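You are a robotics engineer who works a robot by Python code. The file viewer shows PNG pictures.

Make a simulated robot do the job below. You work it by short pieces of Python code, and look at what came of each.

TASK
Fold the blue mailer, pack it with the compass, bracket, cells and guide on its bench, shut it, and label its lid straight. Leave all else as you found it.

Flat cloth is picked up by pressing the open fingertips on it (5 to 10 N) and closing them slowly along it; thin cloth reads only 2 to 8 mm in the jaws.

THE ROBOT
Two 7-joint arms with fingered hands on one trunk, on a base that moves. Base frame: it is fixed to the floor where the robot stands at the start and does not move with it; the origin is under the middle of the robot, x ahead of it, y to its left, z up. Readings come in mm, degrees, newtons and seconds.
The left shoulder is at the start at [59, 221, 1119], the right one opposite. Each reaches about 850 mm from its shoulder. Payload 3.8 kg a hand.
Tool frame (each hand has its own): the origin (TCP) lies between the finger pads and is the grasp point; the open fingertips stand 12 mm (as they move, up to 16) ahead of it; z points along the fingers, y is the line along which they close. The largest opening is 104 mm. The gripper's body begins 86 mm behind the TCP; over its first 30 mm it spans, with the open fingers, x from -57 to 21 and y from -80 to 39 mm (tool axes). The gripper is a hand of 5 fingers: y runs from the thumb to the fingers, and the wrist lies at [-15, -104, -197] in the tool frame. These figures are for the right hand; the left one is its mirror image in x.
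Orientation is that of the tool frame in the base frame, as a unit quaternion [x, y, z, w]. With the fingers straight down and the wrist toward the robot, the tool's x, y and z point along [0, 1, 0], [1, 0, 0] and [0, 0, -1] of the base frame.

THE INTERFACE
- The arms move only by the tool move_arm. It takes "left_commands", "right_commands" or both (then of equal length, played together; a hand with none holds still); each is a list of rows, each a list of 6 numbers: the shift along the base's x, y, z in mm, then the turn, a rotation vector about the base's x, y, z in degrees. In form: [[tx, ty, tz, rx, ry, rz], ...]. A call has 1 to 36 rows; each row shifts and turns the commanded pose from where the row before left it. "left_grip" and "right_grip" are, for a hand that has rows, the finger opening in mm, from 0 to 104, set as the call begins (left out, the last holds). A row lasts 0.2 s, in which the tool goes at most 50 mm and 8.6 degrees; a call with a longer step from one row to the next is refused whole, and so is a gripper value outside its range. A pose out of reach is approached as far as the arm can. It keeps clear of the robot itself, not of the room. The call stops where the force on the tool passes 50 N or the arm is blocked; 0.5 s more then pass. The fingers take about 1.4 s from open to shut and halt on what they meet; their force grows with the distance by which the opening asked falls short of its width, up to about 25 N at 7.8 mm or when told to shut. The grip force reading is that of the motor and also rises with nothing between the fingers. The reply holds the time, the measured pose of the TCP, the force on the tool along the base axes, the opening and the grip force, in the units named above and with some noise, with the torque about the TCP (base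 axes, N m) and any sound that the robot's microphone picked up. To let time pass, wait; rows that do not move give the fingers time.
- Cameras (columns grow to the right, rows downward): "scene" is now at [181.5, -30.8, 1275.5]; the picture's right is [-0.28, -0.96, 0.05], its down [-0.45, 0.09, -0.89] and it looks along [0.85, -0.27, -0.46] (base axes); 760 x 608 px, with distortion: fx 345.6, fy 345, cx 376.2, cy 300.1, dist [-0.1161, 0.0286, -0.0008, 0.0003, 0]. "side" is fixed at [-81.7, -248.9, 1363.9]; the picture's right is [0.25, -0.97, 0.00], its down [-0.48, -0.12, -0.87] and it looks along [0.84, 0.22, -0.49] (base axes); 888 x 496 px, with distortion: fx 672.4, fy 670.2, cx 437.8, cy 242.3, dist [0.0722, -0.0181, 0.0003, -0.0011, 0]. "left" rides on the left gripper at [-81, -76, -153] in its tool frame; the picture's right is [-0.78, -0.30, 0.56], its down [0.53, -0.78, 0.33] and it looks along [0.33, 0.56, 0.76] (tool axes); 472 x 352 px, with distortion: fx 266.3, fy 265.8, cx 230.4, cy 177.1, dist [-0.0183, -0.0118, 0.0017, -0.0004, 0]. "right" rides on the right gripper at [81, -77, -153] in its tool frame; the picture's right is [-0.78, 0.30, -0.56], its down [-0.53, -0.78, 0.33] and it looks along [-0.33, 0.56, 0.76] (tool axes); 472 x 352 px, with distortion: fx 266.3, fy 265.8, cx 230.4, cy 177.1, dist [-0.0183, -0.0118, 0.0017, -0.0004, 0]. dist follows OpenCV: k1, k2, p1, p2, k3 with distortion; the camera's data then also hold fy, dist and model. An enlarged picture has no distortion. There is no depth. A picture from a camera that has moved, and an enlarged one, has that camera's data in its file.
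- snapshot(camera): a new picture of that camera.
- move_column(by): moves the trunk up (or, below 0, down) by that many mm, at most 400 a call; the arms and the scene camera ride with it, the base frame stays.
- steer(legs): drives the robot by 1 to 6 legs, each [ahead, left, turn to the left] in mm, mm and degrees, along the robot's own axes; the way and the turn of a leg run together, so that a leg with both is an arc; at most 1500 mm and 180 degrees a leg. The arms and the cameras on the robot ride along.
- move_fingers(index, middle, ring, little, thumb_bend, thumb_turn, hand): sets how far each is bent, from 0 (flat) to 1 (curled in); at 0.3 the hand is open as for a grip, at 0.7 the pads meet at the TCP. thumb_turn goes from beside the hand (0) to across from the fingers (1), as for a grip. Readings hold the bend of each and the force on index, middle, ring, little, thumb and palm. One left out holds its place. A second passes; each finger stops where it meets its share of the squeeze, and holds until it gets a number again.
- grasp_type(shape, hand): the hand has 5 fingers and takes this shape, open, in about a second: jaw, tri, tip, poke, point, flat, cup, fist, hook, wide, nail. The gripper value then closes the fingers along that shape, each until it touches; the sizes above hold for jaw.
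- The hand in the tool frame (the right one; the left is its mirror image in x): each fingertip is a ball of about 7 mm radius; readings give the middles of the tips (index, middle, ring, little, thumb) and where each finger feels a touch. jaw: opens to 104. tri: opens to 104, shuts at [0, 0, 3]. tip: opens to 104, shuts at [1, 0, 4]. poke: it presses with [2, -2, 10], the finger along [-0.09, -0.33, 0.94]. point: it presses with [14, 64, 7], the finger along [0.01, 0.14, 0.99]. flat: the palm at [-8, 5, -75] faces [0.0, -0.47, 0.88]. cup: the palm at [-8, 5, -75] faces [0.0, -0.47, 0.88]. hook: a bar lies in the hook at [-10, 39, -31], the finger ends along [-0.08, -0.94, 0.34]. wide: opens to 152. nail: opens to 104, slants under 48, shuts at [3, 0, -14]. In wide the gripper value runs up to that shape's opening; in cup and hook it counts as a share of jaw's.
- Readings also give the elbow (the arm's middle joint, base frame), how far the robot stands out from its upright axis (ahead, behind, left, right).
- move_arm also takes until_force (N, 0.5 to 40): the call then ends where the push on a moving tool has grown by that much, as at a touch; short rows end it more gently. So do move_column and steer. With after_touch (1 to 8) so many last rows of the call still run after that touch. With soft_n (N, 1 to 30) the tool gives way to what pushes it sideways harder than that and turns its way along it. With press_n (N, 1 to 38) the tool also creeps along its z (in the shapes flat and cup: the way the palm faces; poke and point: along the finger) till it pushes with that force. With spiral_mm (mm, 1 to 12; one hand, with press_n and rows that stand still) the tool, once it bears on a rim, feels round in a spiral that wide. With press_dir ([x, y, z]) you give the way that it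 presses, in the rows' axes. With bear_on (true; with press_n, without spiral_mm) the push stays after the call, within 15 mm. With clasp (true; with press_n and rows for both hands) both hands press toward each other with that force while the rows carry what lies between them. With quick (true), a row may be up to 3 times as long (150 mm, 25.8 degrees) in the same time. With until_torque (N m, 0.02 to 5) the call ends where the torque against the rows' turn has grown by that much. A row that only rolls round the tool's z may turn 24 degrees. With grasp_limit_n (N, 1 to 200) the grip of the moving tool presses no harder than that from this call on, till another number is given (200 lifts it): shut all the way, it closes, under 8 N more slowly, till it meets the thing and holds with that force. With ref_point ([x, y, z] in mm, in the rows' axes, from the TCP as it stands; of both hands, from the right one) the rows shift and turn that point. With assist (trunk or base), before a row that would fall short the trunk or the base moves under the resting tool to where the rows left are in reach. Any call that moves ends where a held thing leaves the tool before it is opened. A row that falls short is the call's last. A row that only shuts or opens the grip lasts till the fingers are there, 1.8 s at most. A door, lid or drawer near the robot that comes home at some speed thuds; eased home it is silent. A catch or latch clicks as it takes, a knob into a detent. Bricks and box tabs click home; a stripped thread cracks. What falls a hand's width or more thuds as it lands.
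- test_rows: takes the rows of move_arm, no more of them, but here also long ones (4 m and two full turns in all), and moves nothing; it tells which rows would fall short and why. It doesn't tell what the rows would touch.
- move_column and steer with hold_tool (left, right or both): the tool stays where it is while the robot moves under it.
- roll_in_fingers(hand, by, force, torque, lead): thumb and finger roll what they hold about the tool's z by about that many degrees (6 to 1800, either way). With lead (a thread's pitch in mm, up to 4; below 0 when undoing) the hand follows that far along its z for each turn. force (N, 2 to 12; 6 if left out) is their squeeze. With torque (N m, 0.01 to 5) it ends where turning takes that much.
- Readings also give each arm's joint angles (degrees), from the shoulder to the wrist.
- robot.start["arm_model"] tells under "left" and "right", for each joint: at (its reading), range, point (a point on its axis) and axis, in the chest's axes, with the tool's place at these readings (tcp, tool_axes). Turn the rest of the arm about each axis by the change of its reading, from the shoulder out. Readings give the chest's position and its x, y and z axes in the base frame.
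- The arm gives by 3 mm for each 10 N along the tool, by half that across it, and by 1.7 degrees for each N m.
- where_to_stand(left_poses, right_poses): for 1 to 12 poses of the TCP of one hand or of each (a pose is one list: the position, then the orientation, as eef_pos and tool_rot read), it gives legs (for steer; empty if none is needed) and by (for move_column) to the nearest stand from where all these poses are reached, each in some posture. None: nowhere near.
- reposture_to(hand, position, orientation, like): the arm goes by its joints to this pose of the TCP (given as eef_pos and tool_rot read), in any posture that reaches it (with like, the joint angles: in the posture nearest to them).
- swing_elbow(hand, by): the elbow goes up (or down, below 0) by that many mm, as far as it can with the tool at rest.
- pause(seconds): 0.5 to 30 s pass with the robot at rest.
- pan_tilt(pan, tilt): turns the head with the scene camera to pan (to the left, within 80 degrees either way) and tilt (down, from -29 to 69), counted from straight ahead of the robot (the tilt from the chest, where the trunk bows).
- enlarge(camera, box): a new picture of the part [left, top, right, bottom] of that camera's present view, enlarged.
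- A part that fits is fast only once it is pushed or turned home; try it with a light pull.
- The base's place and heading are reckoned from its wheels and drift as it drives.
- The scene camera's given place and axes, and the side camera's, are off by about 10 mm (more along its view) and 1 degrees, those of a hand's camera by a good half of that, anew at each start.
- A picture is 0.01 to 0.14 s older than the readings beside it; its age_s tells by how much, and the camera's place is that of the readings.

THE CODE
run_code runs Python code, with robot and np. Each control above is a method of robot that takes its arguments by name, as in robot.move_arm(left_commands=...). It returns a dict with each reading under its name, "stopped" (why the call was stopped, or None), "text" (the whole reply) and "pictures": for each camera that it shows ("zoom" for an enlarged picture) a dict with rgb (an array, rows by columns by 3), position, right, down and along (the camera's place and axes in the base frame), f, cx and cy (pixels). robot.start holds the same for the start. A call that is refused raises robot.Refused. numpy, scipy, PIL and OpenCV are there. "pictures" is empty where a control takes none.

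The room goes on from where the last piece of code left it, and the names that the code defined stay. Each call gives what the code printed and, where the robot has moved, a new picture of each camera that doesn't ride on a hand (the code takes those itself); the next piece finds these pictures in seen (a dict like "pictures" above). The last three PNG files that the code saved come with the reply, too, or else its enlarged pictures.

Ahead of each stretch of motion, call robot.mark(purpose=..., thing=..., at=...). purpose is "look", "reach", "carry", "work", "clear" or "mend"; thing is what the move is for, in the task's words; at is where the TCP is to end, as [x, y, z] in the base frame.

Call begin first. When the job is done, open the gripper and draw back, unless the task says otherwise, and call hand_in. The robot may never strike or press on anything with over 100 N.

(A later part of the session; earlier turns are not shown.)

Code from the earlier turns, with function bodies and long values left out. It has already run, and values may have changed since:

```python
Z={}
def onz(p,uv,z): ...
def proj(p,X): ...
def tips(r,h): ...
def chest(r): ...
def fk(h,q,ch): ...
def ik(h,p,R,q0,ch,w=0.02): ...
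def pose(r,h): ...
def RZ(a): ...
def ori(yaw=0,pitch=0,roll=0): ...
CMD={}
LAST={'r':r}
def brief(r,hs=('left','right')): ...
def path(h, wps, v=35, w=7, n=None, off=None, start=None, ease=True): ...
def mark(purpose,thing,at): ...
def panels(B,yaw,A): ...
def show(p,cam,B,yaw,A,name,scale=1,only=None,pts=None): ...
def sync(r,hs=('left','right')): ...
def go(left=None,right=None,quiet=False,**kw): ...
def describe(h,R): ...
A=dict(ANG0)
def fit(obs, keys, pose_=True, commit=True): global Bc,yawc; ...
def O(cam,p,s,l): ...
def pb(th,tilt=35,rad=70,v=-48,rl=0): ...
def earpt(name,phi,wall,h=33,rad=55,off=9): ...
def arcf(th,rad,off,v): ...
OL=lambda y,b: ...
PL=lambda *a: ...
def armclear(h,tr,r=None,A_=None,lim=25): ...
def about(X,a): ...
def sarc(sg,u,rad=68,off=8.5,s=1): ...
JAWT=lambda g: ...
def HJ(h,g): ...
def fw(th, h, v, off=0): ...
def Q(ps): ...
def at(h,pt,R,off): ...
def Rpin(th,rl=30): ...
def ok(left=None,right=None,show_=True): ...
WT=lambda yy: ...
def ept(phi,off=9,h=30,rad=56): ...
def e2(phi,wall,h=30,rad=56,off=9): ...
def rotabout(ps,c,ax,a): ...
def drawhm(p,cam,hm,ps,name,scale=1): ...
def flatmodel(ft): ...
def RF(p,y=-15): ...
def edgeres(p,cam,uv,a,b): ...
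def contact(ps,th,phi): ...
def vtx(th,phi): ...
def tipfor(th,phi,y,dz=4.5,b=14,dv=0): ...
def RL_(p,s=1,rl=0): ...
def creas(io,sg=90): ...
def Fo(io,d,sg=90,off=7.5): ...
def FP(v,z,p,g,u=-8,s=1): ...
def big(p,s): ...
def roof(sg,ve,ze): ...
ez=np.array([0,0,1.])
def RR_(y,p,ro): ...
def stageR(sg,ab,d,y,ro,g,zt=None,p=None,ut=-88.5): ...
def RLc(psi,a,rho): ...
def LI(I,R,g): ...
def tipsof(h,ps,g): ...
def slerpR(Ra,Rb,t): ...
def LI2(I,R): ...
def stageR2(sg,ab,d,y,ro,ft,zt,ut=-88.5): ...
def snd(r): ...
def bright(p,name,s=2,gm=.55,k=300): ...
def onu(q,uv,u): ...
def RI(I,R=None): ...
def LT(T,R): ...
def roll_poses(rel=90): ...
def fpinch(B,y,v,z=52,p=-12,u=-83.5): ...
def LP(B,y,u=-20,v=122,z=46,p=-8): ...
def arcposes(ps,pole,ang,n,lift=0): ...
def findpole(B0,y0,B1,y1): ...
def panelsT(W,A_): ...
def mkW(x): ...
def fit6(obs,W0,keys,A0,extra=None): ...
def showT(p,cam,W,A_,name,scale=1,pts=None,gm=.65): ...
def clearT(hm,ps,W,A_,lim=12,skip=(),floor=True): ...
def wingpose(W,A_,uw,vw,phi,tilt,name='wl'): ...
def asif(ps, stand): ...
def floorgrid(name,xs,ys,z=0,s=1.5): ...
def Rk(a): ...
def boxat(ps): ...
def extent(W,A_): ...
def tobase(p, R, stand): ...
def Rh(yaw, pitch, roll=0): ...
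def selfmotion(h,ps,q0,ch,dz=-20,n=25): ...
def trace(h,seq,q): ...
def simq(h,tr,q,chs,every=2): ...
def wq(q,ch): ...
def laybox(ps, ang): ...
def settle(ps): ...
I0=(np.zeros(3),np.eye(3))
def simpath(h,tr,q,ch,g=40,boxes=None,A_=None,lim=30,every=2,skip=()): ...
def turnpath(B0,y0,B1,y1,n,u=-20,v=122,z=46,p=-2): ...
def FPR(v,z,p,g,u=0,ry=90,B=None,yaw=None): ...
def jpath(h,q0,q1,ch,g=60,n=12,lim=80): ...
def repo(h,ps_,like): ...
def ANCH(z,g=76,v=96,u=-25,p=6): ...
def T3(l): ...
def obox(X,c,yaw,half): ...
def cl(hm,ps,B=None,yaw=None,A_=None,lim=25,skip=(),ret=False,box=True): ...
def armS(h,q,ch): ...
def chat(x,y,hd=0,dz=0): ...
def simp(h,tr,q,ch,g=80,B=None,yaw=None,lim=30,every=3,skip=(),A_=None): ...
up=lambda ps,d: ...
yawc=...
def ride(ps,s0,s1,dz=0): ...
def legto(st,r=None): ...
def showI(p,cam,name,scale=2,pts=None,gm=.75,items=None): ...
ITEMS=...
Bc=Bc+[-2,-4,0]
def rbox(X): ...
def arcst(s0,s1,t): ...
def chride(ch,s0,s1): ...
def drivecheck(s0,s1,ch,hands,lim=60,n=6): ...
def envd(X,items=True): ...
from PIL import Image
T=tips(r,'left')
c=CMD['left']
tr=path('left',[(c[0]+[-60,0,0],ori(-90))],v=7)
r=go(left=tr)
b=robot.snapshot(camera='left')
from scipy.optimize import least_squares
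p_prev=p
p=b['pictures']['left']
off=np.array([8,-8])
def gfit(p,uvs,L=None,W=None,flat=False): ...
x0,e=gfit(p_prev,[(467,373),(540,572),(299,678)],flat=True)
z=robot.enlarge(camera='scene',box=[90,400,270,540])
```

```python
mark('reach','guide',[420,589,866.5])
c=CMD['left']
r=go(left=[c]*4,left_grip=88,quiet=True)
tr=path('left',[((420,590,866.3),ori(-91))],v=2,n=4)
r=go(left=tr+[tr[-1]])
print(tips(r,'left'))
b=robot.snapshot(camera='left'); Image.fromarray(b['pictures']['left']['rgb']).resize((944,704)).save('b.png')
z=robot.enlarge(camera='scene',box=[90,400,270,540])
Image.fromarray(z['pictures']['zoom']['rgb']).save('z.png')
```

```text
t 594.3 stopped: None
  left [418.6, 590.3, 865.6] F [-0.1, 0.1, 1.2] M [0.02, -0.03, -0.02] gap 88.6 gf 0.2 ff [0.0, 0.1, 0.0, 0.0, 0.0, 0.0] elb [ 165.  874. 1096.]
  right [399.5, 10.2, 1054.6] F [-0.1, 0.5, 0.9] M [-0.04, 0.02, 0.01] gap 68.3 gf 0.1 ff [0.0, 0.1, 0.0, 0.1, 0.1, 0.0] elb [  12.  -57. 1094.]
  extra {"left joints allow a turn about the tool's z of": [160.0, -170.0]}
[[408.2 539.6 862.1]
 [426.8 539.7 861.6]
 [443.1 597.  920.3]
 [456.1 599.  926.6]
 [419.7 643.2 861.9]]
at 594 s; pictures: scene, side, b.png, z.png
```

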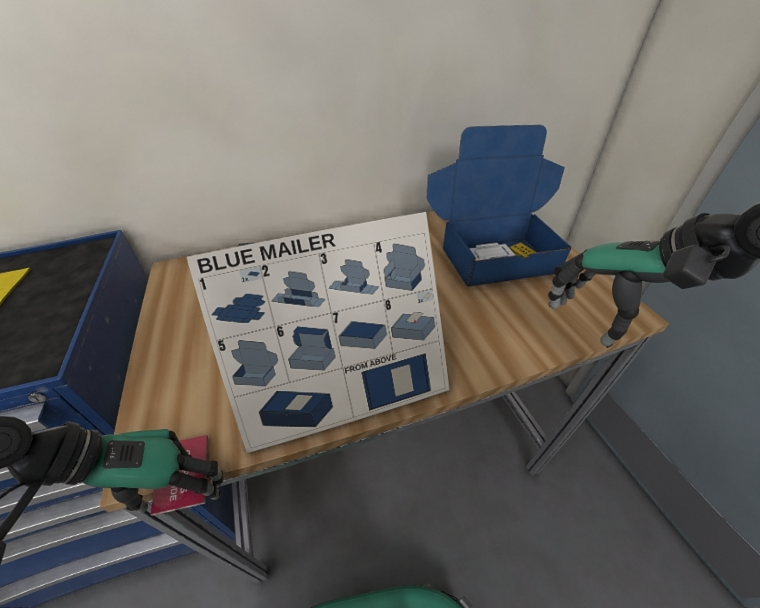

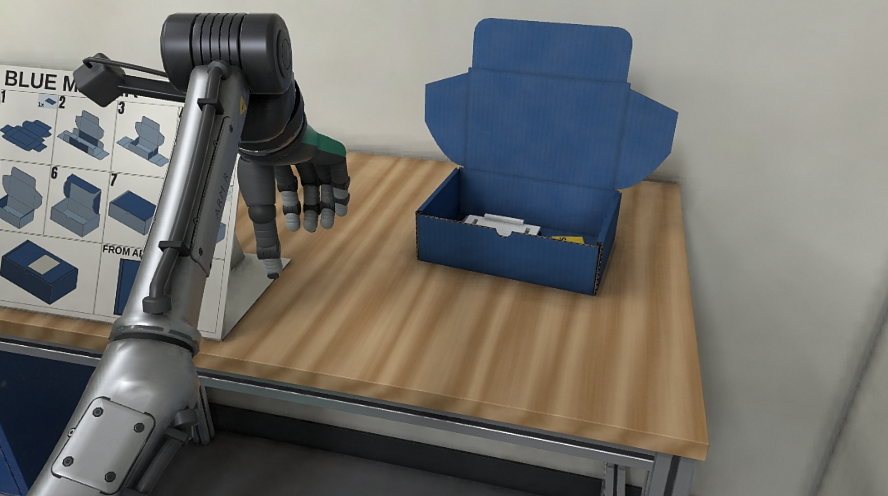

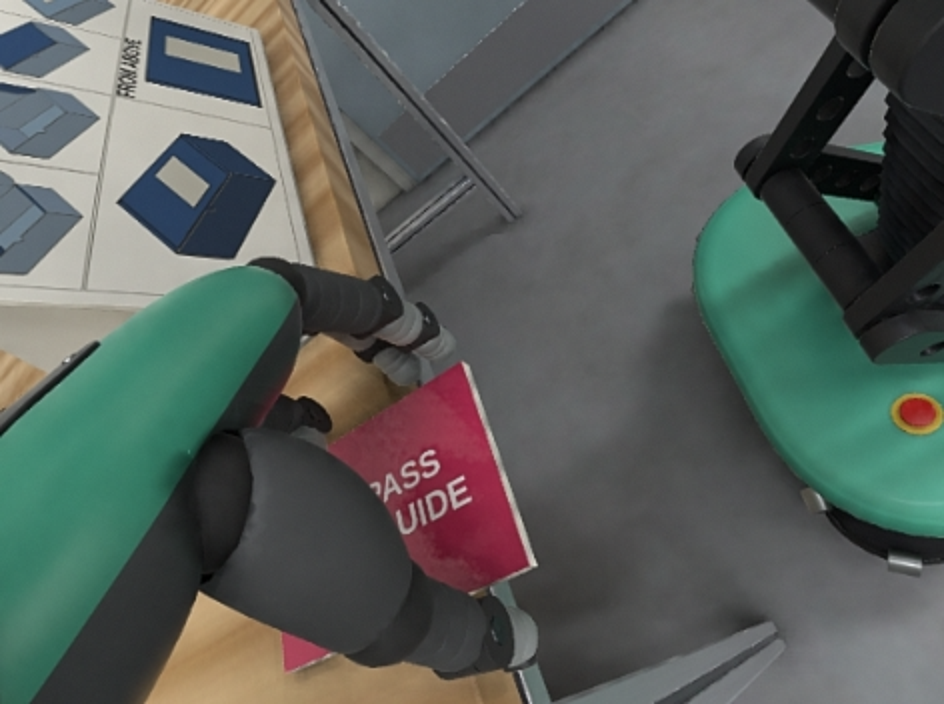

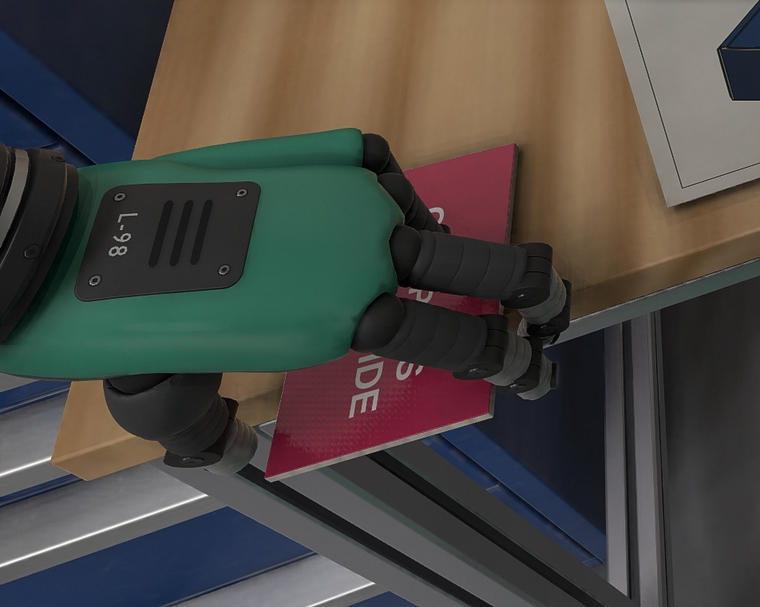

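```python
p=b['pictures']['left']
x1,e=gfit(p,[(463,362),(535,567),(285,670)],flat=True); print(x1,e)
cx,cy,yw,_,L_,W_=x1
print(np.array([[-L_/2,-W_/2,0],[-L_/2,W_/2,0],[L_/2,W_/2,0]])@RZ(yw).T+[cx,cy,0])
T=tips(r,'left')
for t in T[[0,1,4]]: print(np.array(proj(p,t))*2-off)
print(CMD['left'][0])
```

```text
[455.1 593.1  -3.7   0.  108.3  75.8] 1.4604049264676746
[[398.6 558.8   0. ]
 [403.5 634.4   0. ]
 [511.6 627.4   0. ]]
[434.3 340.3]
[401.  366.3]
[505.  618.4]
[420.  590.  866.3]
at 594 s; pictures: none, as the robot has not moved
```

```python
c=(np.array([421.8,591,867.2]),ori(-92))
r=go(left=[c,c],quiet=True)
r=go(left=[c]*6,left_grip=62,grasp_limit_n=12)
print(tips(r,'left'))
b=robot.snapshot(camera='left'); Image.fromarray(b['pictures']['left']['rgb']).resize((944,704)).save('b.png')
```

```text
t 596.5 stopped: None
  left [420.7, 591.5, 866.6] F [-0.6, 0.0, 0.5] M [0.02, 0.0, 0.01] gap 68.3 gf 11.8 ff [5.8, 5.5, 0.1, 0.0, 11.3, 0.0] elb [ 166.  873. 1099.]
  right [399.5, 10.2, 1054.6] F [0.3, 0.2, 0.5] M [-0.01, -0.04, 0.0] gap 68.3 gf 0.2 ff [0.0, 0.1, 0.0, 0.0, 0.0, 0.0] elb [  12.  -57. 1094.]
  extra {'left_mean force': [0.09, 0.0, 0.02], 'left_touch': [[-8.1, 36.2, 3.7], [9.4, 37.1, 3.9], None, None, [0.5, -36.5, 3.2]], 'right_mean force': [0.06, -0.06, -0.02], "left joints allow a turn about the tool's z of": [160.0, -170.0]}
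[[410.7 550.7 863.4]
 [429.2 549.3 862.8]
 [446.  596.9 931.1]
 [457.9 597.2 935.5]
 [421.8 633.2 863.8]]
at 597 s; pictures: scene, side, b.png
```

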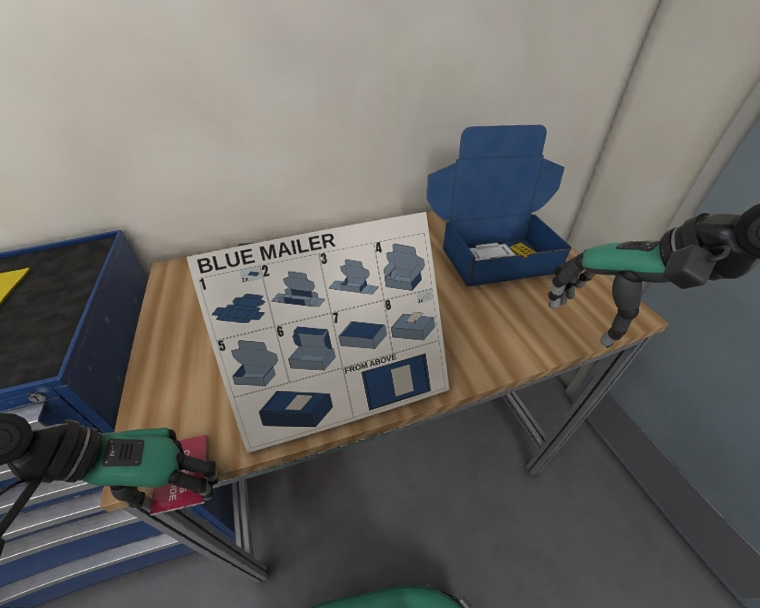

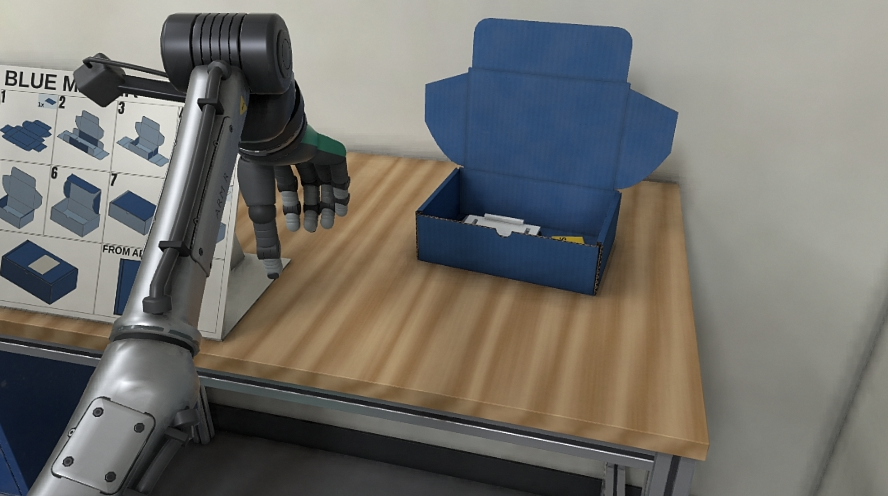

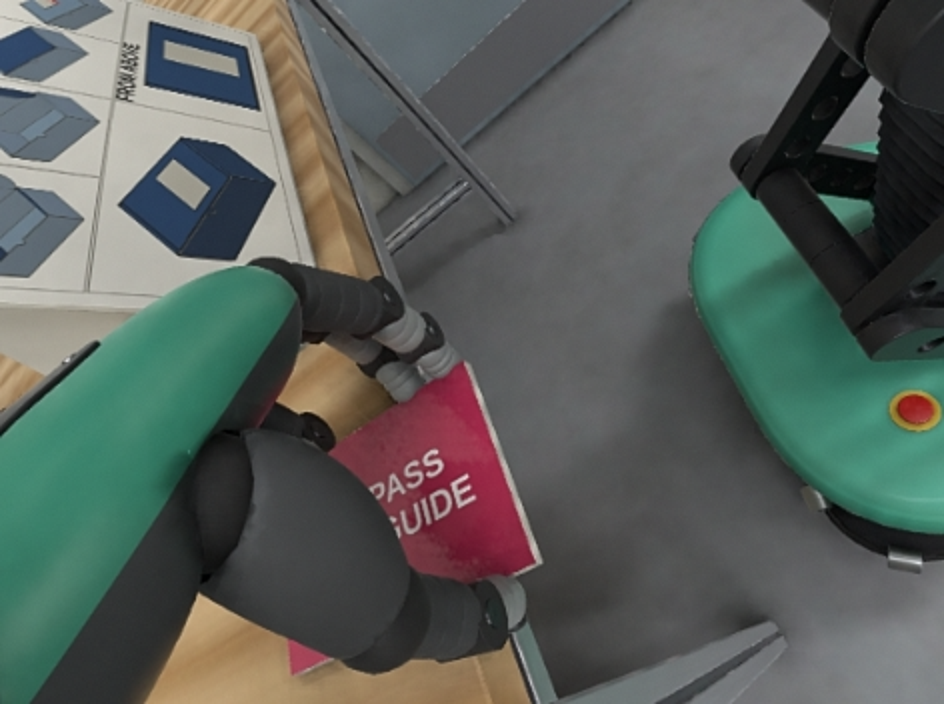

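```python
r=LAST['r']; q0=np.array(r['left_joint angles']); ch0=chest(r); sn=tuple(r['robot x, y, heading'])
trL=path('left',[((425,591,886),ori(-92)),((490,592,975),ori(-80)),((580,592,1100),ori(-45)),((615,585,1172),ori(-14))],v=24,w=6)
ok(left=trL)
q1=simp('left',trL,q0,ch0,g=70,lim=45,skip=('guide','table'),every=2)
stB=(150,-105,-5)
drivecheck(sn,stB,ch0,{'left':(trL[-1],q1,70),'right':(pose(r,'right'),np.array(r['right_joint angles']),68)},lim=70,n=8)
print(legto(stB))
print(A)
P=panels(Bc,yawc,A)
for k in P: print(k,end=' ')
```

```text
19 rows: every row is in reach
   0 [423. 591. 878.] [ -3.  62. -12. 118.  88. -68. -61.] 0 elb [ 168.  876. 1102.] board:ringM37 cart:wrist23 | cart:wrist34
   2 [441. 591. 917.] [  2.  63. -11. 118.  91. -71. -56.] 0 elb [ 181.  877. 1109.] board:ringM40 | 
   4 [471. 592. 953.] [ 10.  62. -11. 117.  91. -74. -49.] 0 elb [ 199.  872. 1110.] board:ringM39 | 
   6 [501. 592. 989.] [ 18.  61. -12. 115.  89. -77. -40.] 0 elb [ 219.  865. 1112.] board:middleM37 | 
   8 [ 529.  592. 1027.] [ 26.  59. -14. 113.  86. -79. -29.] 0 elb [ 239.  858. 1116.] board:middleM38 | 
   10 [ 557.  592. 1065.] [ 34.  57. -16. 112.  80. -82. -17.] 0 elb [ 262.  849. 1122.] board:indexM42 | 
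   12 [ 580.  592. 1100.] [ 42.  55. -19. 110.  74. -85.  -4.] 0 elb [ 283.  839. 1131.]  | 
   14 [ 597.  591. 1131.] [ 50.  52. -22. 109.  67. -90.   8.] 0 elb [ 304.  827. 1140.]  | 
   16 [ 609.  587. 1157.] [ 57.  49. -25. 108.  59. -95.  20.] 0 elb [ 324.  812. 1151.]  | 
   18 [ 615.  585. 1172.] [ 61.  47. -27. 107.  55. -99.  27.] 0 elb [ 336.  802. 1159.]  | 
  [ 62. 408.  -8.] leg 472 864 l [ 615.  585. 1172.]   | r [ 400.   10. 1055.]  
  [ 72. 344.  -8.] leg 502 803 l [ 623.  524. 1172.] board:thumbD51  | r [ 412.  -52. 1055.]  
  [ 82. 279.  -7.] leg 538 742 l [ 632.  463. 1172.] board:thumbD34  | r [ 424. -114. 1055.]  
  [ 92. 215.  -7.] leg 579 682 l [ 641.  403. 1172.] board:thumbD31  | r [ 437. -176. 1055.]  
  [103. 151.  -6.] leg 623 622 l [ 651.  342. 1172.] board:thumbD29  | r [ 450. -238. 1055.]  
  [114.  87.  -6.] leg 671 564 l [ 661.  281. 1172.] board:thumbD29  | r [ 464. -300. 1055.]  
  [126.  23.  -6.] leg 721 507 l [ 671.  221. 1172.] board:thumbD30  | r [ 478. -362. 1055.]  
  [138. -41.  -5.] leg 773 452 l [ 682.  160. 1172.] board:thumbD33  | r [ 492. -424. 1055.]  
  [ 150. -105.   -5.] leg 826 400 l [ 693.  100. 1172.] board:thumbD56  | r [ 507. -485. 1055.]  
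[144.7, -499.9, 2.9]
{'front': np.float64(84.73539470713565), 'back': 84, 'lid': np.float64(0.10687776401278536), 'tuck': 0, 'efl': 88, 'efr': 88, 'ebl': 85, 'ebr': 88, 'wl': 2, 'wr': 7, 'sl': 90, 'sr': 90, 'il': 180, 'ir': 180}
base front back lid tuck efl ebl wl sl il slotl1 slotl-1 efr ebr wr sr ir slotr1 slotr-1 def panels(B,yaw,A):
    a=dict(ANG0); a.update(A); W=np.eye(4); W[:3,:3]=RZ(yaw); W[:3,3]=B; hz=-1.5
    out={}
at 597 s; pictures: scene, side
```

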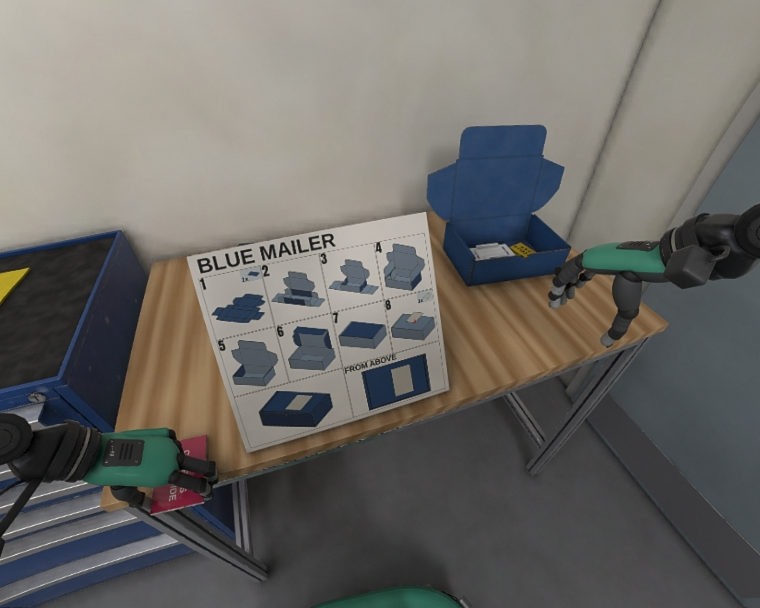

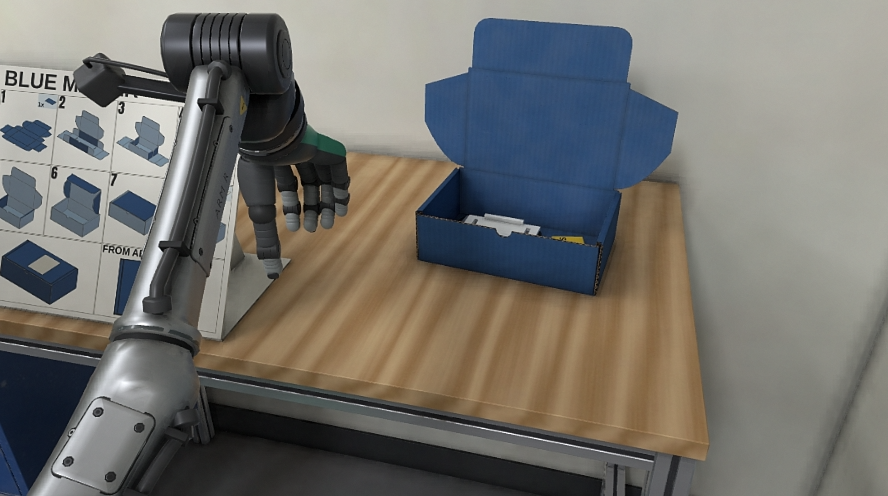

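```python
def lidT(A_,B=None,yaw=None,n='lid'): return panels(Bc if B is None else B,yawc if yaw is None else yaw,A_)[n][1]
def pt(A_,n,u,v,z=0,B=None,yaw=None): return (lidT(A_,B,yaw,n)@[u,v,z,1])[:3]
qr=np.array(r['right_joint angles'])
for st in [(150,-105,-5),(180,-65,-8)]:
  ch=ride(ch0,sn,st)
  for dx in (0,-90):
    B=Bc+[dx,0,0]
    print('stand',st,'dx',dx)
    P_=pt(A,'tuck',362,-30,-1.5,B)
    for pit in (6,-10,-25):
        q,ep,er=ik('right',P_,ori(yawc,pit),[50,40,0,60,30,-70,0],ch); print('  tuck',np.round(P_),pit,np.round(q),round(ep,1),round(er,1),np.round(fk('right',q,ch)[2][3]))
    for h,s in(('left',1),('right',-1)):
        P_=pt(A,'lid',245,s*175,-12,B)-[50,0,0]
        q,ep,er=ik(h,P_,ori(yawc,0,-20*s),[50,40,0,60,30,-70,0],ch); print('  wing',h,np.round(P_),np.round(q),round(ep,1),round(er,1),np.round(fk(h,q,ch)[2][3]),cl(armS(h,q,ch),I0,B,lim=90))
print(ori(0,-20,0)[:,2],ori(0,0,-20)[:,2])
```

```text
stand (150, -105, -5) dx 0
  tuck [ 866. -196. 1143.] 6 [ 96. -14. -20.  11.  11. -71.  19.] 8.3 3.4 [ 442. -269. 1293.]
  tuck [ 866. -196. 1143.] -10 [ 76.  -7. -26.  49.   5. -76.  26.] 0.0 0.0 [ 444. -302. 1190.]
  tuck [ 866. -196. 1143.] -25 [ 63.  -3. -29.  68.  -4. -68.  31.] 0.0 0.0 [ 424. -320. 1126.]
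  wing left [ 835.    8. 1026.] [ 53.  13. -12.  69.  31. -77.  14.] 0.0 0.0 [ 437.  153. 1086.] board:fore1 wedge:fore90
  wing right [ 800. -340. 1026.] [ 51.  14. -11.  71.  31. -77.  16.] 0.0 0.0 [ 383. -409. 1081.] 
stand (150, -105, -5) dx -90
  tuck [ 776. -196. 1143.] 6 [  72.   -3.  -27.   64.   14. -100.   27.] 0.0 0.0 [ 441. -319. 1172.]
  tuck [ 776. -196. 1143.] -10 [ 61.   1. -30.  84.   6. -93.  30.] 0.0 0.0 [ 420. -339. 1117.]
  tuck [ 776. -196. 1143.] -25 [ 51.   4. -32.  96.  -4. -83.  33.] 0.0 0.0 [ 392. -350. 1074.]
  wing left [ 745.    8. 1026.] [ 37.  19. -12.  97.  34. -85.  24.] 0.0 0.0 [ 382.  189. 1035.] board:fore22 wedge:fore90
  wing right [ 710. -340. 1026.] [ 35.  21.  -9.  98.  35. -85.  24.] 0.0 0.0 [ 319. -441. 1033.] 
stand (180, -65, -8) dx 0
  tuck [ 866. -196. 1143.] 6 [ 91. -11. -21.  23.  13. -80.  17.] 0.0 0.0 [ 467. -257. 1267.]
  tuck [ 866. -196. 1143.] -10 [ 70.  -3. -27.  61.   8. -81.  24.] 0.0 0.0 [ 456. -295. 1161.]
  tuck [ 866. -196. 1143.] -25 [ 59.   0. -29.  78.  -1. -71.  28.] 0.0 0.0 [ 431. -308. 1106.]
  wing left [ 835.    8. 1026.] [ 46.  14. -13.  82.  29. -80.  22.] 0.0 0.0 [ 458.  189. 1059.] board:fore-21 wedge:elbow51
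  wing right [ 800. -340. 1026.] [ 49.  16. -10.  75.  35. -79.  13.] 0.0 0.0 [ 387. -391. 1074.] 
stand (180, -65, -8) dx -90
  tuck [ 776. -196. 1143.] 6 [  68.    0.  -27.   74.   17. -104.   25.] 0.0 0.0 [ 452. -311. 1152.]
  tuck [ 776. -196. 1143.] -10 [ 58.   5. -30.  91.  10. -96.  28.] 0.0 0.0 [ 427. -329. 1103.]
  tuck [ 776. -196. 1143.] -25 [ 48.   7. -31. 103.  -1. -84.  31.] 0.0 0.0 [ 396. -338. 1062.]
  wing left [ 745.    8. 1026.] [ 32.  19. -12. 107.  30. -88.  31.] 0.0 0.0 [ 407.  220. 1019.] board:fore11 wedge:fore66
  wing right [ 710. -340. 1026.] [ 33.  24.  -7. 101.  39. -86.  20.] 0.0 0.0 [ 319. -422. 1031.] 
[ 0.3  0.  -0.9] [ 0.  -0.3 -0.9]
at 597 s; pictures: none, as the robot has not moved
```

```python
trL=path('left',[((425,591,886),ori(-92)),((490,592,975),ori(-80)),((585,592,1105),ori(-45)),((625,585,1178),ori(-14))],v=24,w=6)
stB=(95,-130,0)
mark('carry','guide',[625,585,1178])
if ok(left=trL):
    r=go(left=trL)
    print(r['left_joint angles'])
b=robot.snapshot(camera='left'); Image.fromarray(b['pictures']['left']['rgb']).resize((944,704)).save('b.png')
drivecheck(sn,stB,chest(r),{'left':(pose(r,'left'),np.array(r['left_joint angles']),70),'right':(pose(r,'right'),np.array(r['right_joint angles']),68)},lim=80,n=8)
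```

```text
19 rows: every row is in reach
t 600.9 stopped: None
  left [625.7, 584.9, 1178.6] F [-0.1, 1.3, 0.5] M [-0.03, 0.01, 0.01] gap 67.8 gf 12.7 ff [6.1, 5.3, 0.0, 0.1, 11.3, 0.1] elb [ 338.  799. 1166.]
  right [399.6, 10.3, 1054.6] F [0.1, -0.5, 0.6] M [-0.04, 0.02, 0.01] gap 68.3 gf 0.1 ff [0.0, 0.0, 0.1, 0.0, 0.0, 0.0] elb [  12.  -57. 1094.]
  extra {'left_touch': [[-7.9, 37.2, 4.0], [9.5, 36.6, 4.2], None, None, [-1.2, -36.9, 2.8]], "left joints allow a turn about the tool's z of": [110.0, -140.0]}
[62.7, 46.6, -28.4, 104.9, 55.3, -98.7, 26.7]
  [ 62. 408.  -8.] leg 472 864 l [ 626.  585. 1179.]   | r [ 400.   10. 1055.]  
  [ 62. 340.  -7.] leg 512 804 l [ 623.  527. 1179.] board:indexD57  | r [ 406.  -51. 1055.]  
  [ 64. 273.  -6.] leg 555 746 l [ 620.  469. 1179.] board:thumbD46  | r [ 414. -113. 1055.]  
  [ 66. 206.  -5.] leg 603 688 l [ 619.  412. 1179.] board:thumbD47  | r [ 423. -174. 1055.]  
  [ 69. 138.  -4.] leg 653 632 l [ 619.  354. 1179.] board:thumbD48  | r [ 433. -235. 1055.]  
  [74. 71. -3.] leg 705 577 l [ 620.  296. 1179.] board:thumbD48  | r [ 444. -296. 1055.]  
  [80.  4. -2.] leg 759 525 l [ 622.  238. 1179.] board:thumbD48  | r [ 456. -357. 1055.]  
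  [ 87. -63.  -1.] leg 815 475 l [ 625.  180. 1179.] board:thumbD47  | r [ 469. -417. 1055.]  
  [  95. -130.    0.] leg 871 430 l [ 629.  123. 1179.] board:thumbD51  | r [ 484. -477. 1055.]  wallR:elbow77
at 601 s; pictures: scene, side, b.png
```

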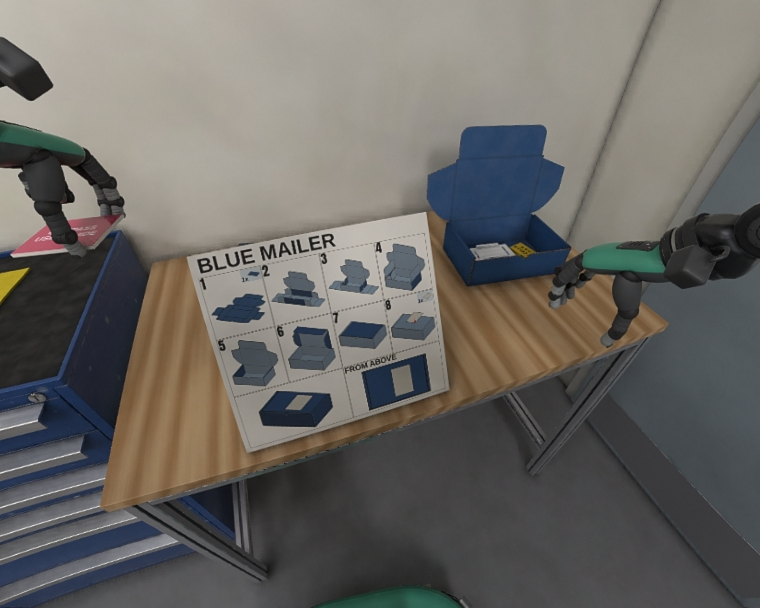

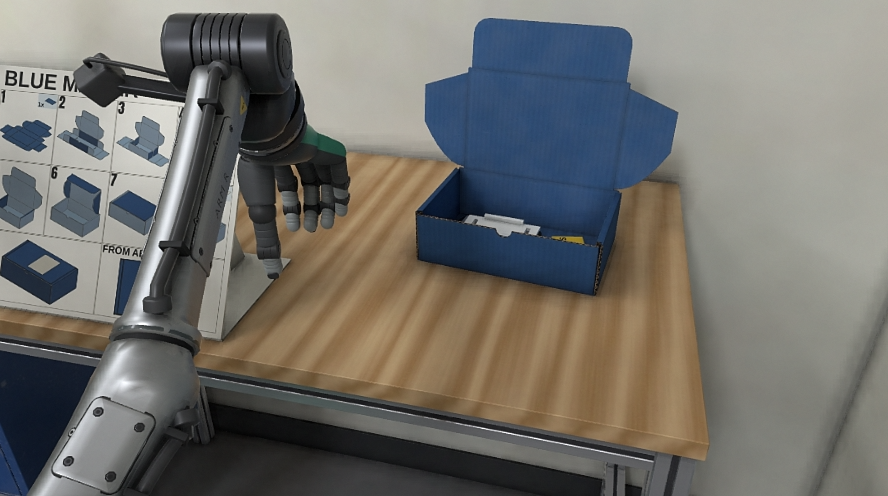

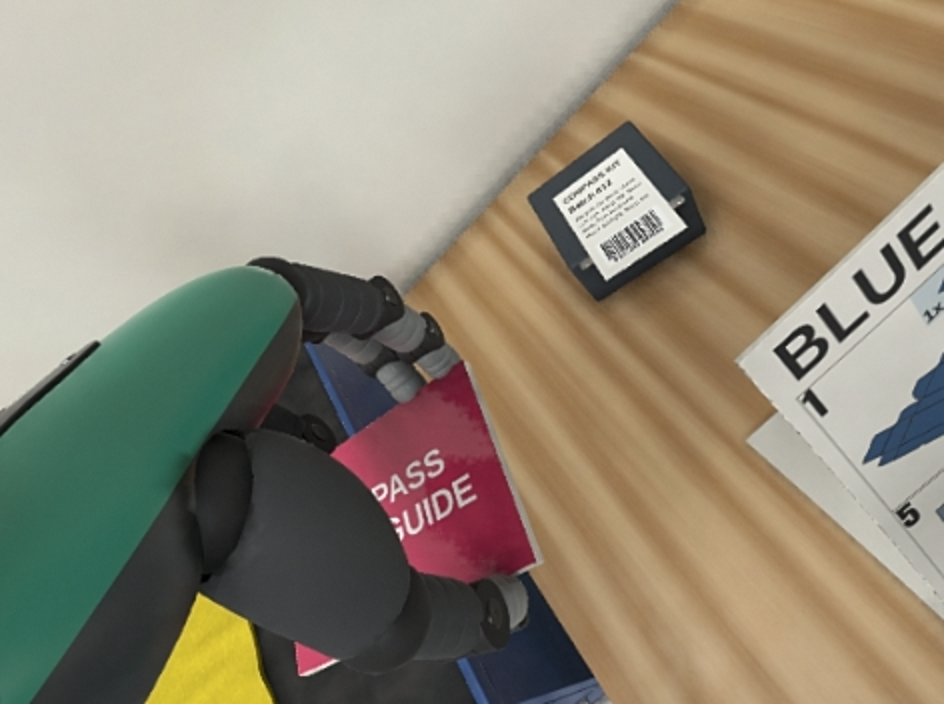

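```python
Z['lab_left2']=b['pictures']['left']
z=robot.enlarge(camera='left',box=[250,50,370,160]); Z['lab_left2z']=z['pictures']['zoom']
Image.fromarray(z['pictures']['zoom']['rgb']).save('z.png')
mark('carry','guide',[629,123,1179])
leg=legto(stB); print(leg)
r=robot.steer(legs=[leg]); LAST['r']=r; sync(r); brief(r); print(r['robot x, y, heading'],r['left_joint angles'])
b=robot.snapshot(camera='left'); Image.fromarray(b['pictures']['left']['rgb']).resize((944,704)).save('b.png')
```

```text
[69.6, -534.8, 7.9]
t 604.4 stopped: None
  left [626.8, 124.7, 1177.9] F [0.0, -0.3, -0.8] M [-0.04, 0.01, -0.02] gap 67.9 gf 12.3 ff [6.0, 5.4, 0.1, 0.1, 11.3, 0.1] elb [ 317.  299. 1164.]
  right [477.7, -474.5, 1054.7] F [0.5, 0.4, 0.5] M [0.01, 0.03, 0.01] gap 68.3 gf 0.1 ff [0.1, 0.0, 0.0, 0.0, 0.0, 0.1] elb [ 104. -594. 1098.]
  extra {'left_touch': [[-8.5, 37.6, 4.5], [9.0, 37.3, 4.2], None, None, [-0.2, -36.7, 2.6]]}
[92.9, -124.5, -0.3] [62.7, 46.6, -28.4, 105.0, 55.3, -98.7, 26.7]
at 604 s; pictures: scene, side, z.png, b.png
```

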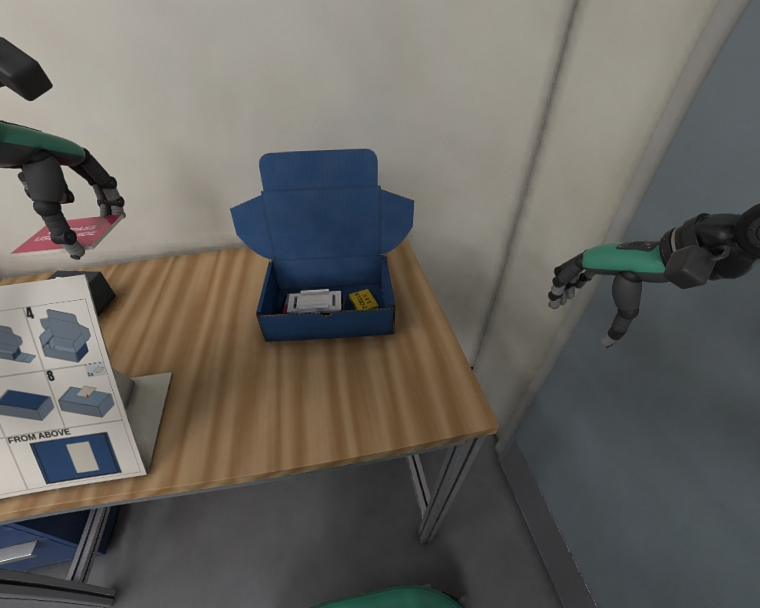

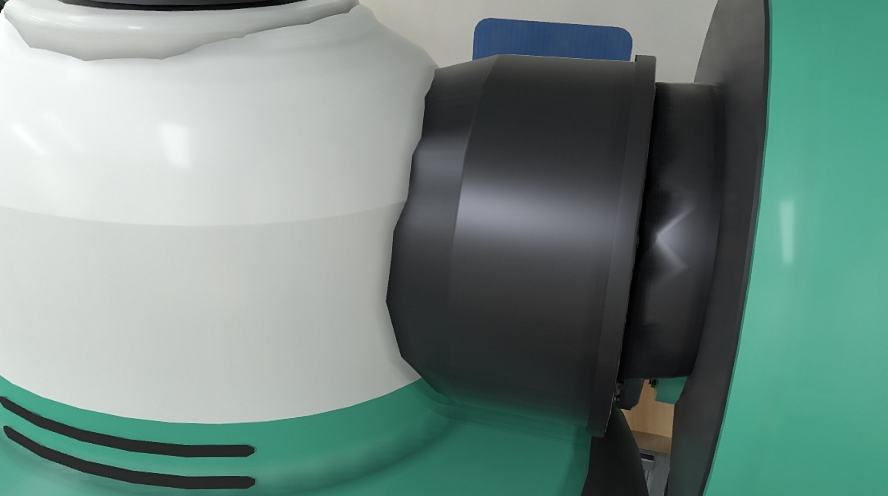

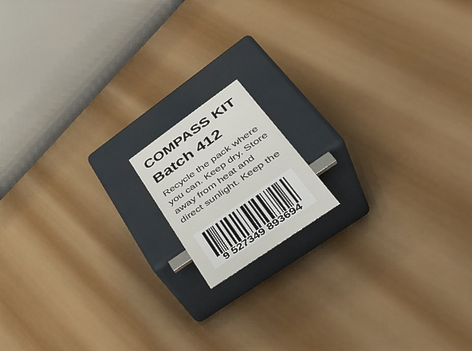

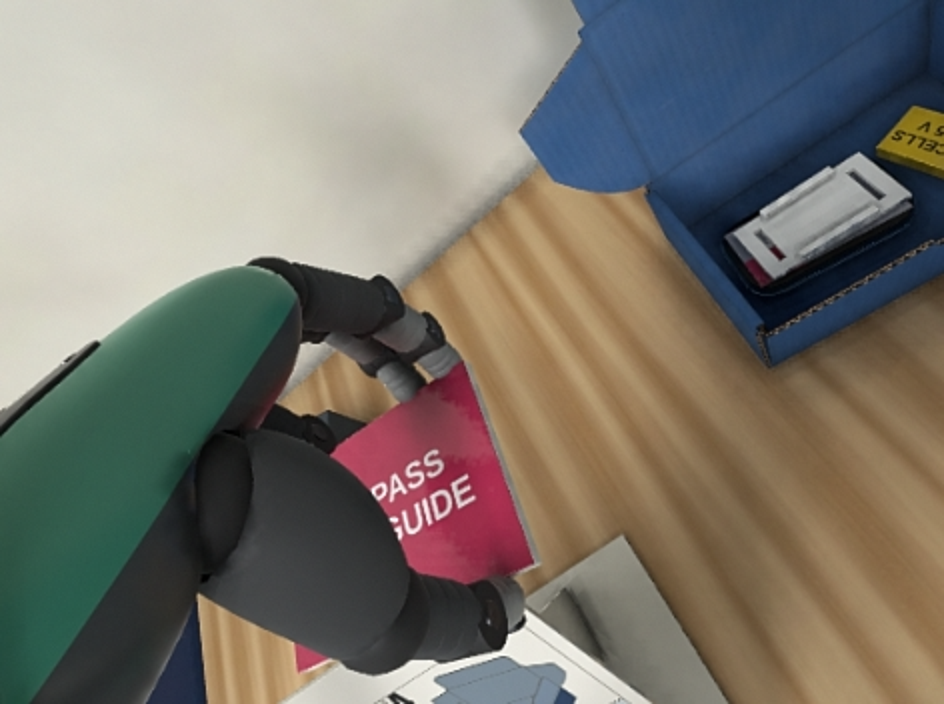

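```python
show(seen['scene'],'scene',Bc,yawc,A,'a.png',2)
show(b['pictures']['left'],'left',Bc,yawc,A,'b.png',2)
z=robot.enlarge(camera='scene',box=[210,135,450,355]); zp=z['pictures']['zoom']
Image.fromarray(zp['rgb']).save('z.png'); print(zp['rgb'].shape)
```

```text
(607, 760, 3)
at 604 s; pictures: a.png, b.png, z.png
```

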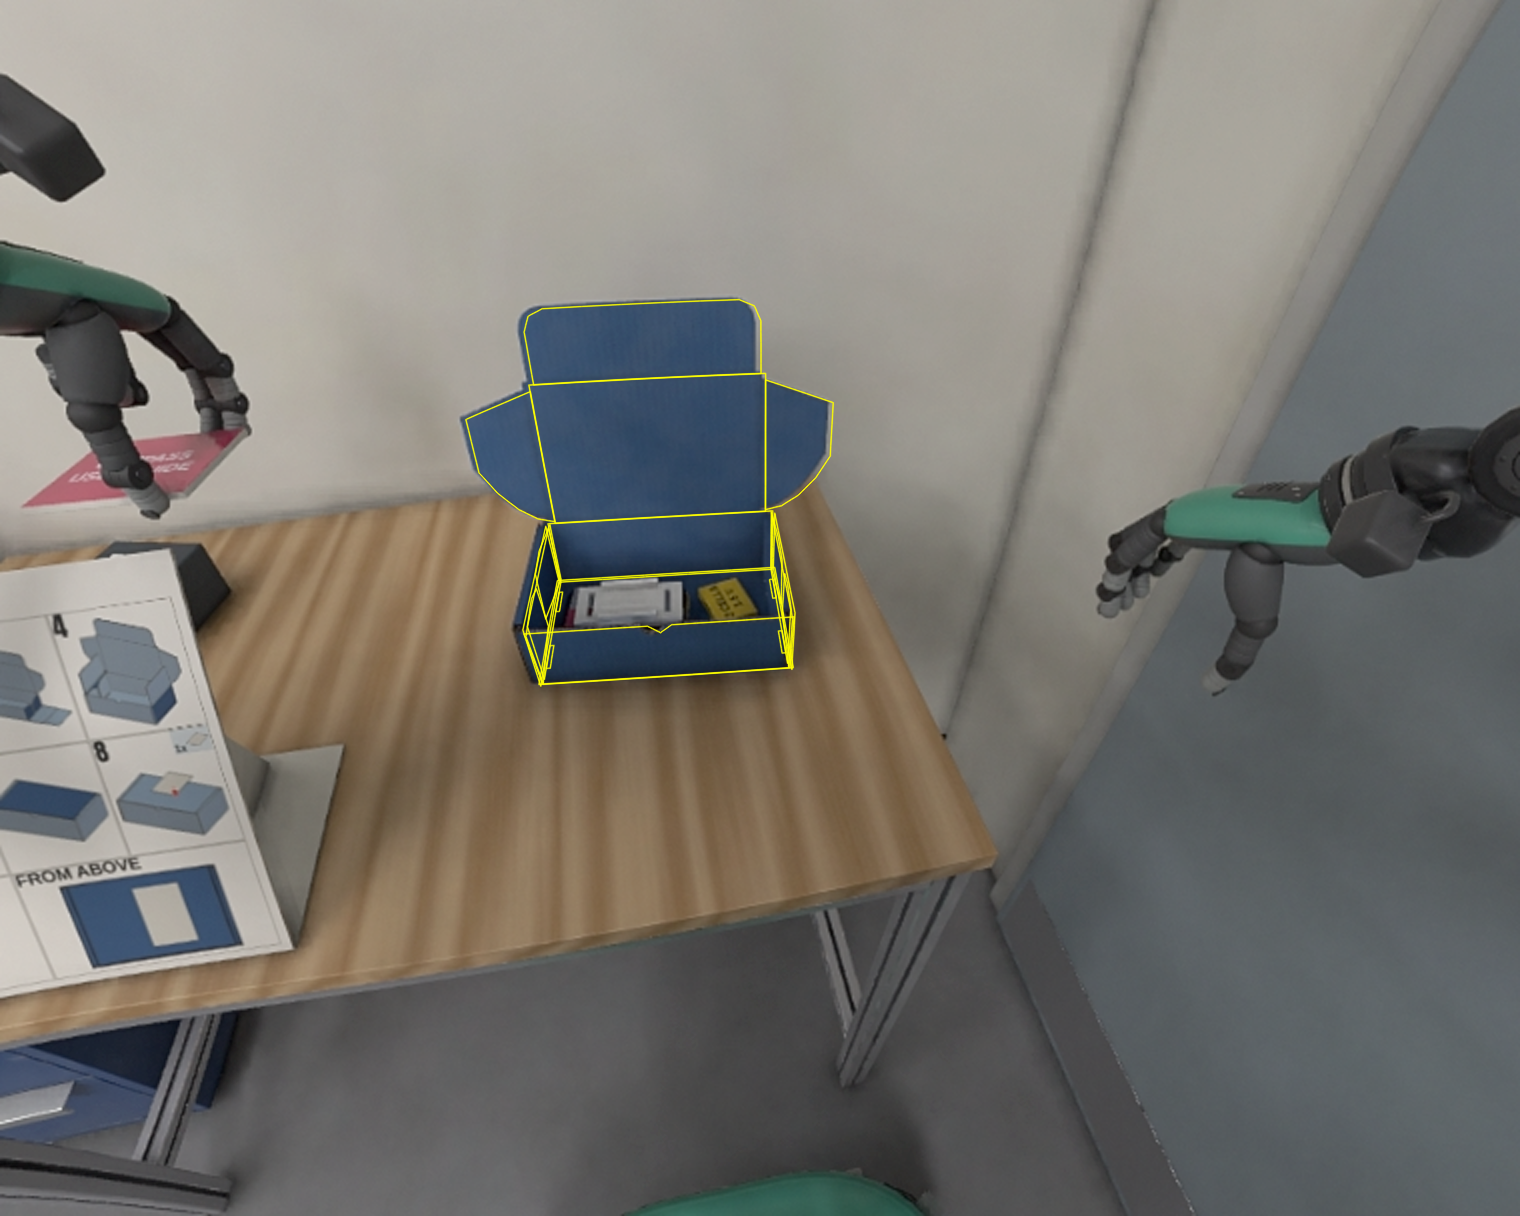

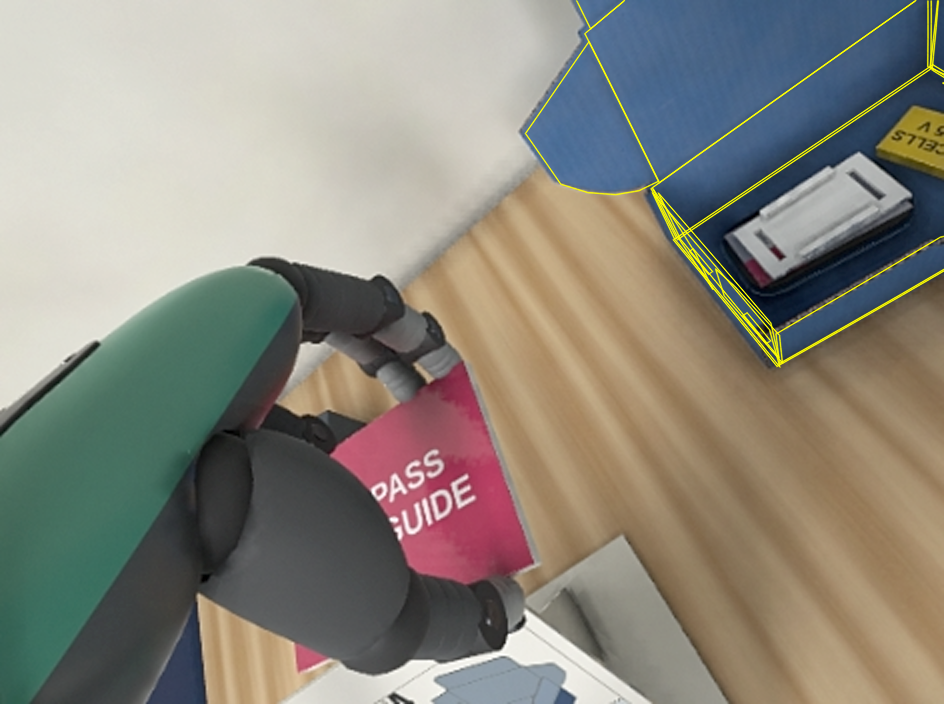

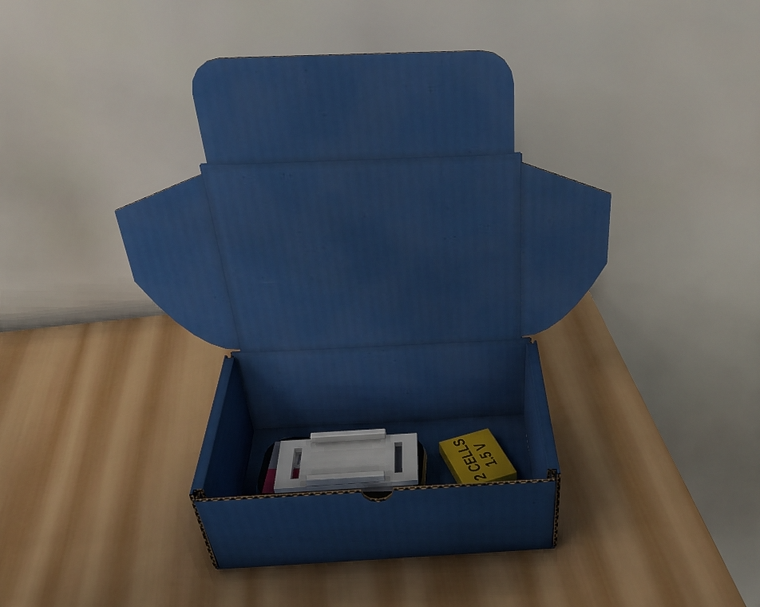

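```python
obs=O('scene',zp,1,[(201,163,'lid',309.5,114.5),(522,153,'lid',309.5,-114.5),(115,210,'wl',280,182),(611,192,'wr',280,-182),(134,281,'wl',222,182),(607,264,'wr',222,-182),(238,350,'lid',156,114.5),(525,338,'lid',156,-114.5),(196,498,'front',-156,122.5),(555,479,'front',-156,-122.5),(218,563,'base',-80,125.5),(554,543,'base',-80,-125.5)])
obs+=O('left',b['pictures']['left'],2,[(578,35,'lid',309.5,114.5),(520,131,'wl',280,182),(550,180,'wl',222,182),(772,364,'base',-80,125.5),(766,333,'front',-156,122.5)])
fit(obs,['front','back','lid','wl','wr'])
eu=RZ(yawc)@[1,0,0]; ev=RZ(yawc)@[0,1,0]
r=LAST['r']; chB=chest(r); qr=np.array(r['right_joint angles'])
ITEMS.pop('guide',None)
ITEMS['stack']=(tuple(Bc+3*eu+30*ev+19*ez),yawc,(36.5,64,19))
gP=pt(A,'front',-131,-12,-1.5)+[0,0,-3]; gR=ori(yawc,-5)
print(gP)
trR=path('right',[(gP+[-60,-130,110],ori(8,-3)),(gP+[-6,-6,52],gR),(gP,gR)],v=30,w=6)
ok(right=trR); q=simp('right',trR,qr,chB,g=40,lim=30)
```

```text
fit [ 766.3 -151.   863.3] -6.2 {'front': np.float64(82.9), 'back': np.float64(85.5), 'lid': np.float64(-0.6), 'wl': np.float64(-0.5), 'wr': np.float64(4.7)} res [ 1.1  1.5 -0.8  0.7  1.8 -1.1 -0.4  0.3  2.5 -0.1 -0.7 -0.1  3.3  1.1 -3.4 -0.1  0.9  0.6  0.4 -1.   0.3  1.1  0.8 -0.  -0.2  0.2 -1.9  0.9  2.3
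  1.8 -3.5  0.5 -0.6  0.8]
[ 680.1 -153.7  910.4]
17 rows: every row is in reach
   0 [ 487. -465. 1055.] [ -9.  58.  27. 129.  68. -82.   5.] 0 elb [ 112. -598. 1102.]  | 
   3 [ 540. -404. 1048.] [ 16.  58.  -2. 125.  58. -81.  17.] 0 elb [ 179. -592. 1104.]  | 
   6 [ 589. -336. 1034.] [ 32.  45. -21. 119.  42. -85.  25.] 0 elb [ 245. -542. 1074.]  | 
   9 [ 630. -263. 1015.] [ 40.  31. -33. 110.  27. -87.  33.] 0 elb [ 293. -482. 1058.]  | 
   12 [ 661. -188.  989.] [ 45.  17. -43.  97.  12. -88.  45.] 0 elb [ 325. -413. 1053.]  | 
   15 [ 679. -154.  923.] [ 44.  11. -48.  85.   5. -79.  52.] 0 elb [ 325. -379. 1044.] stack:middleD23 front:thumbD19 | 
   16 [ 680. -154.  910.] [ 44.  11. -48.  84.   4. -78.  52.] 0 elb [ 322. -378. 1041.] stack:middleD15 front:middleD18 |
at 604 s; pictures: scene, side
```

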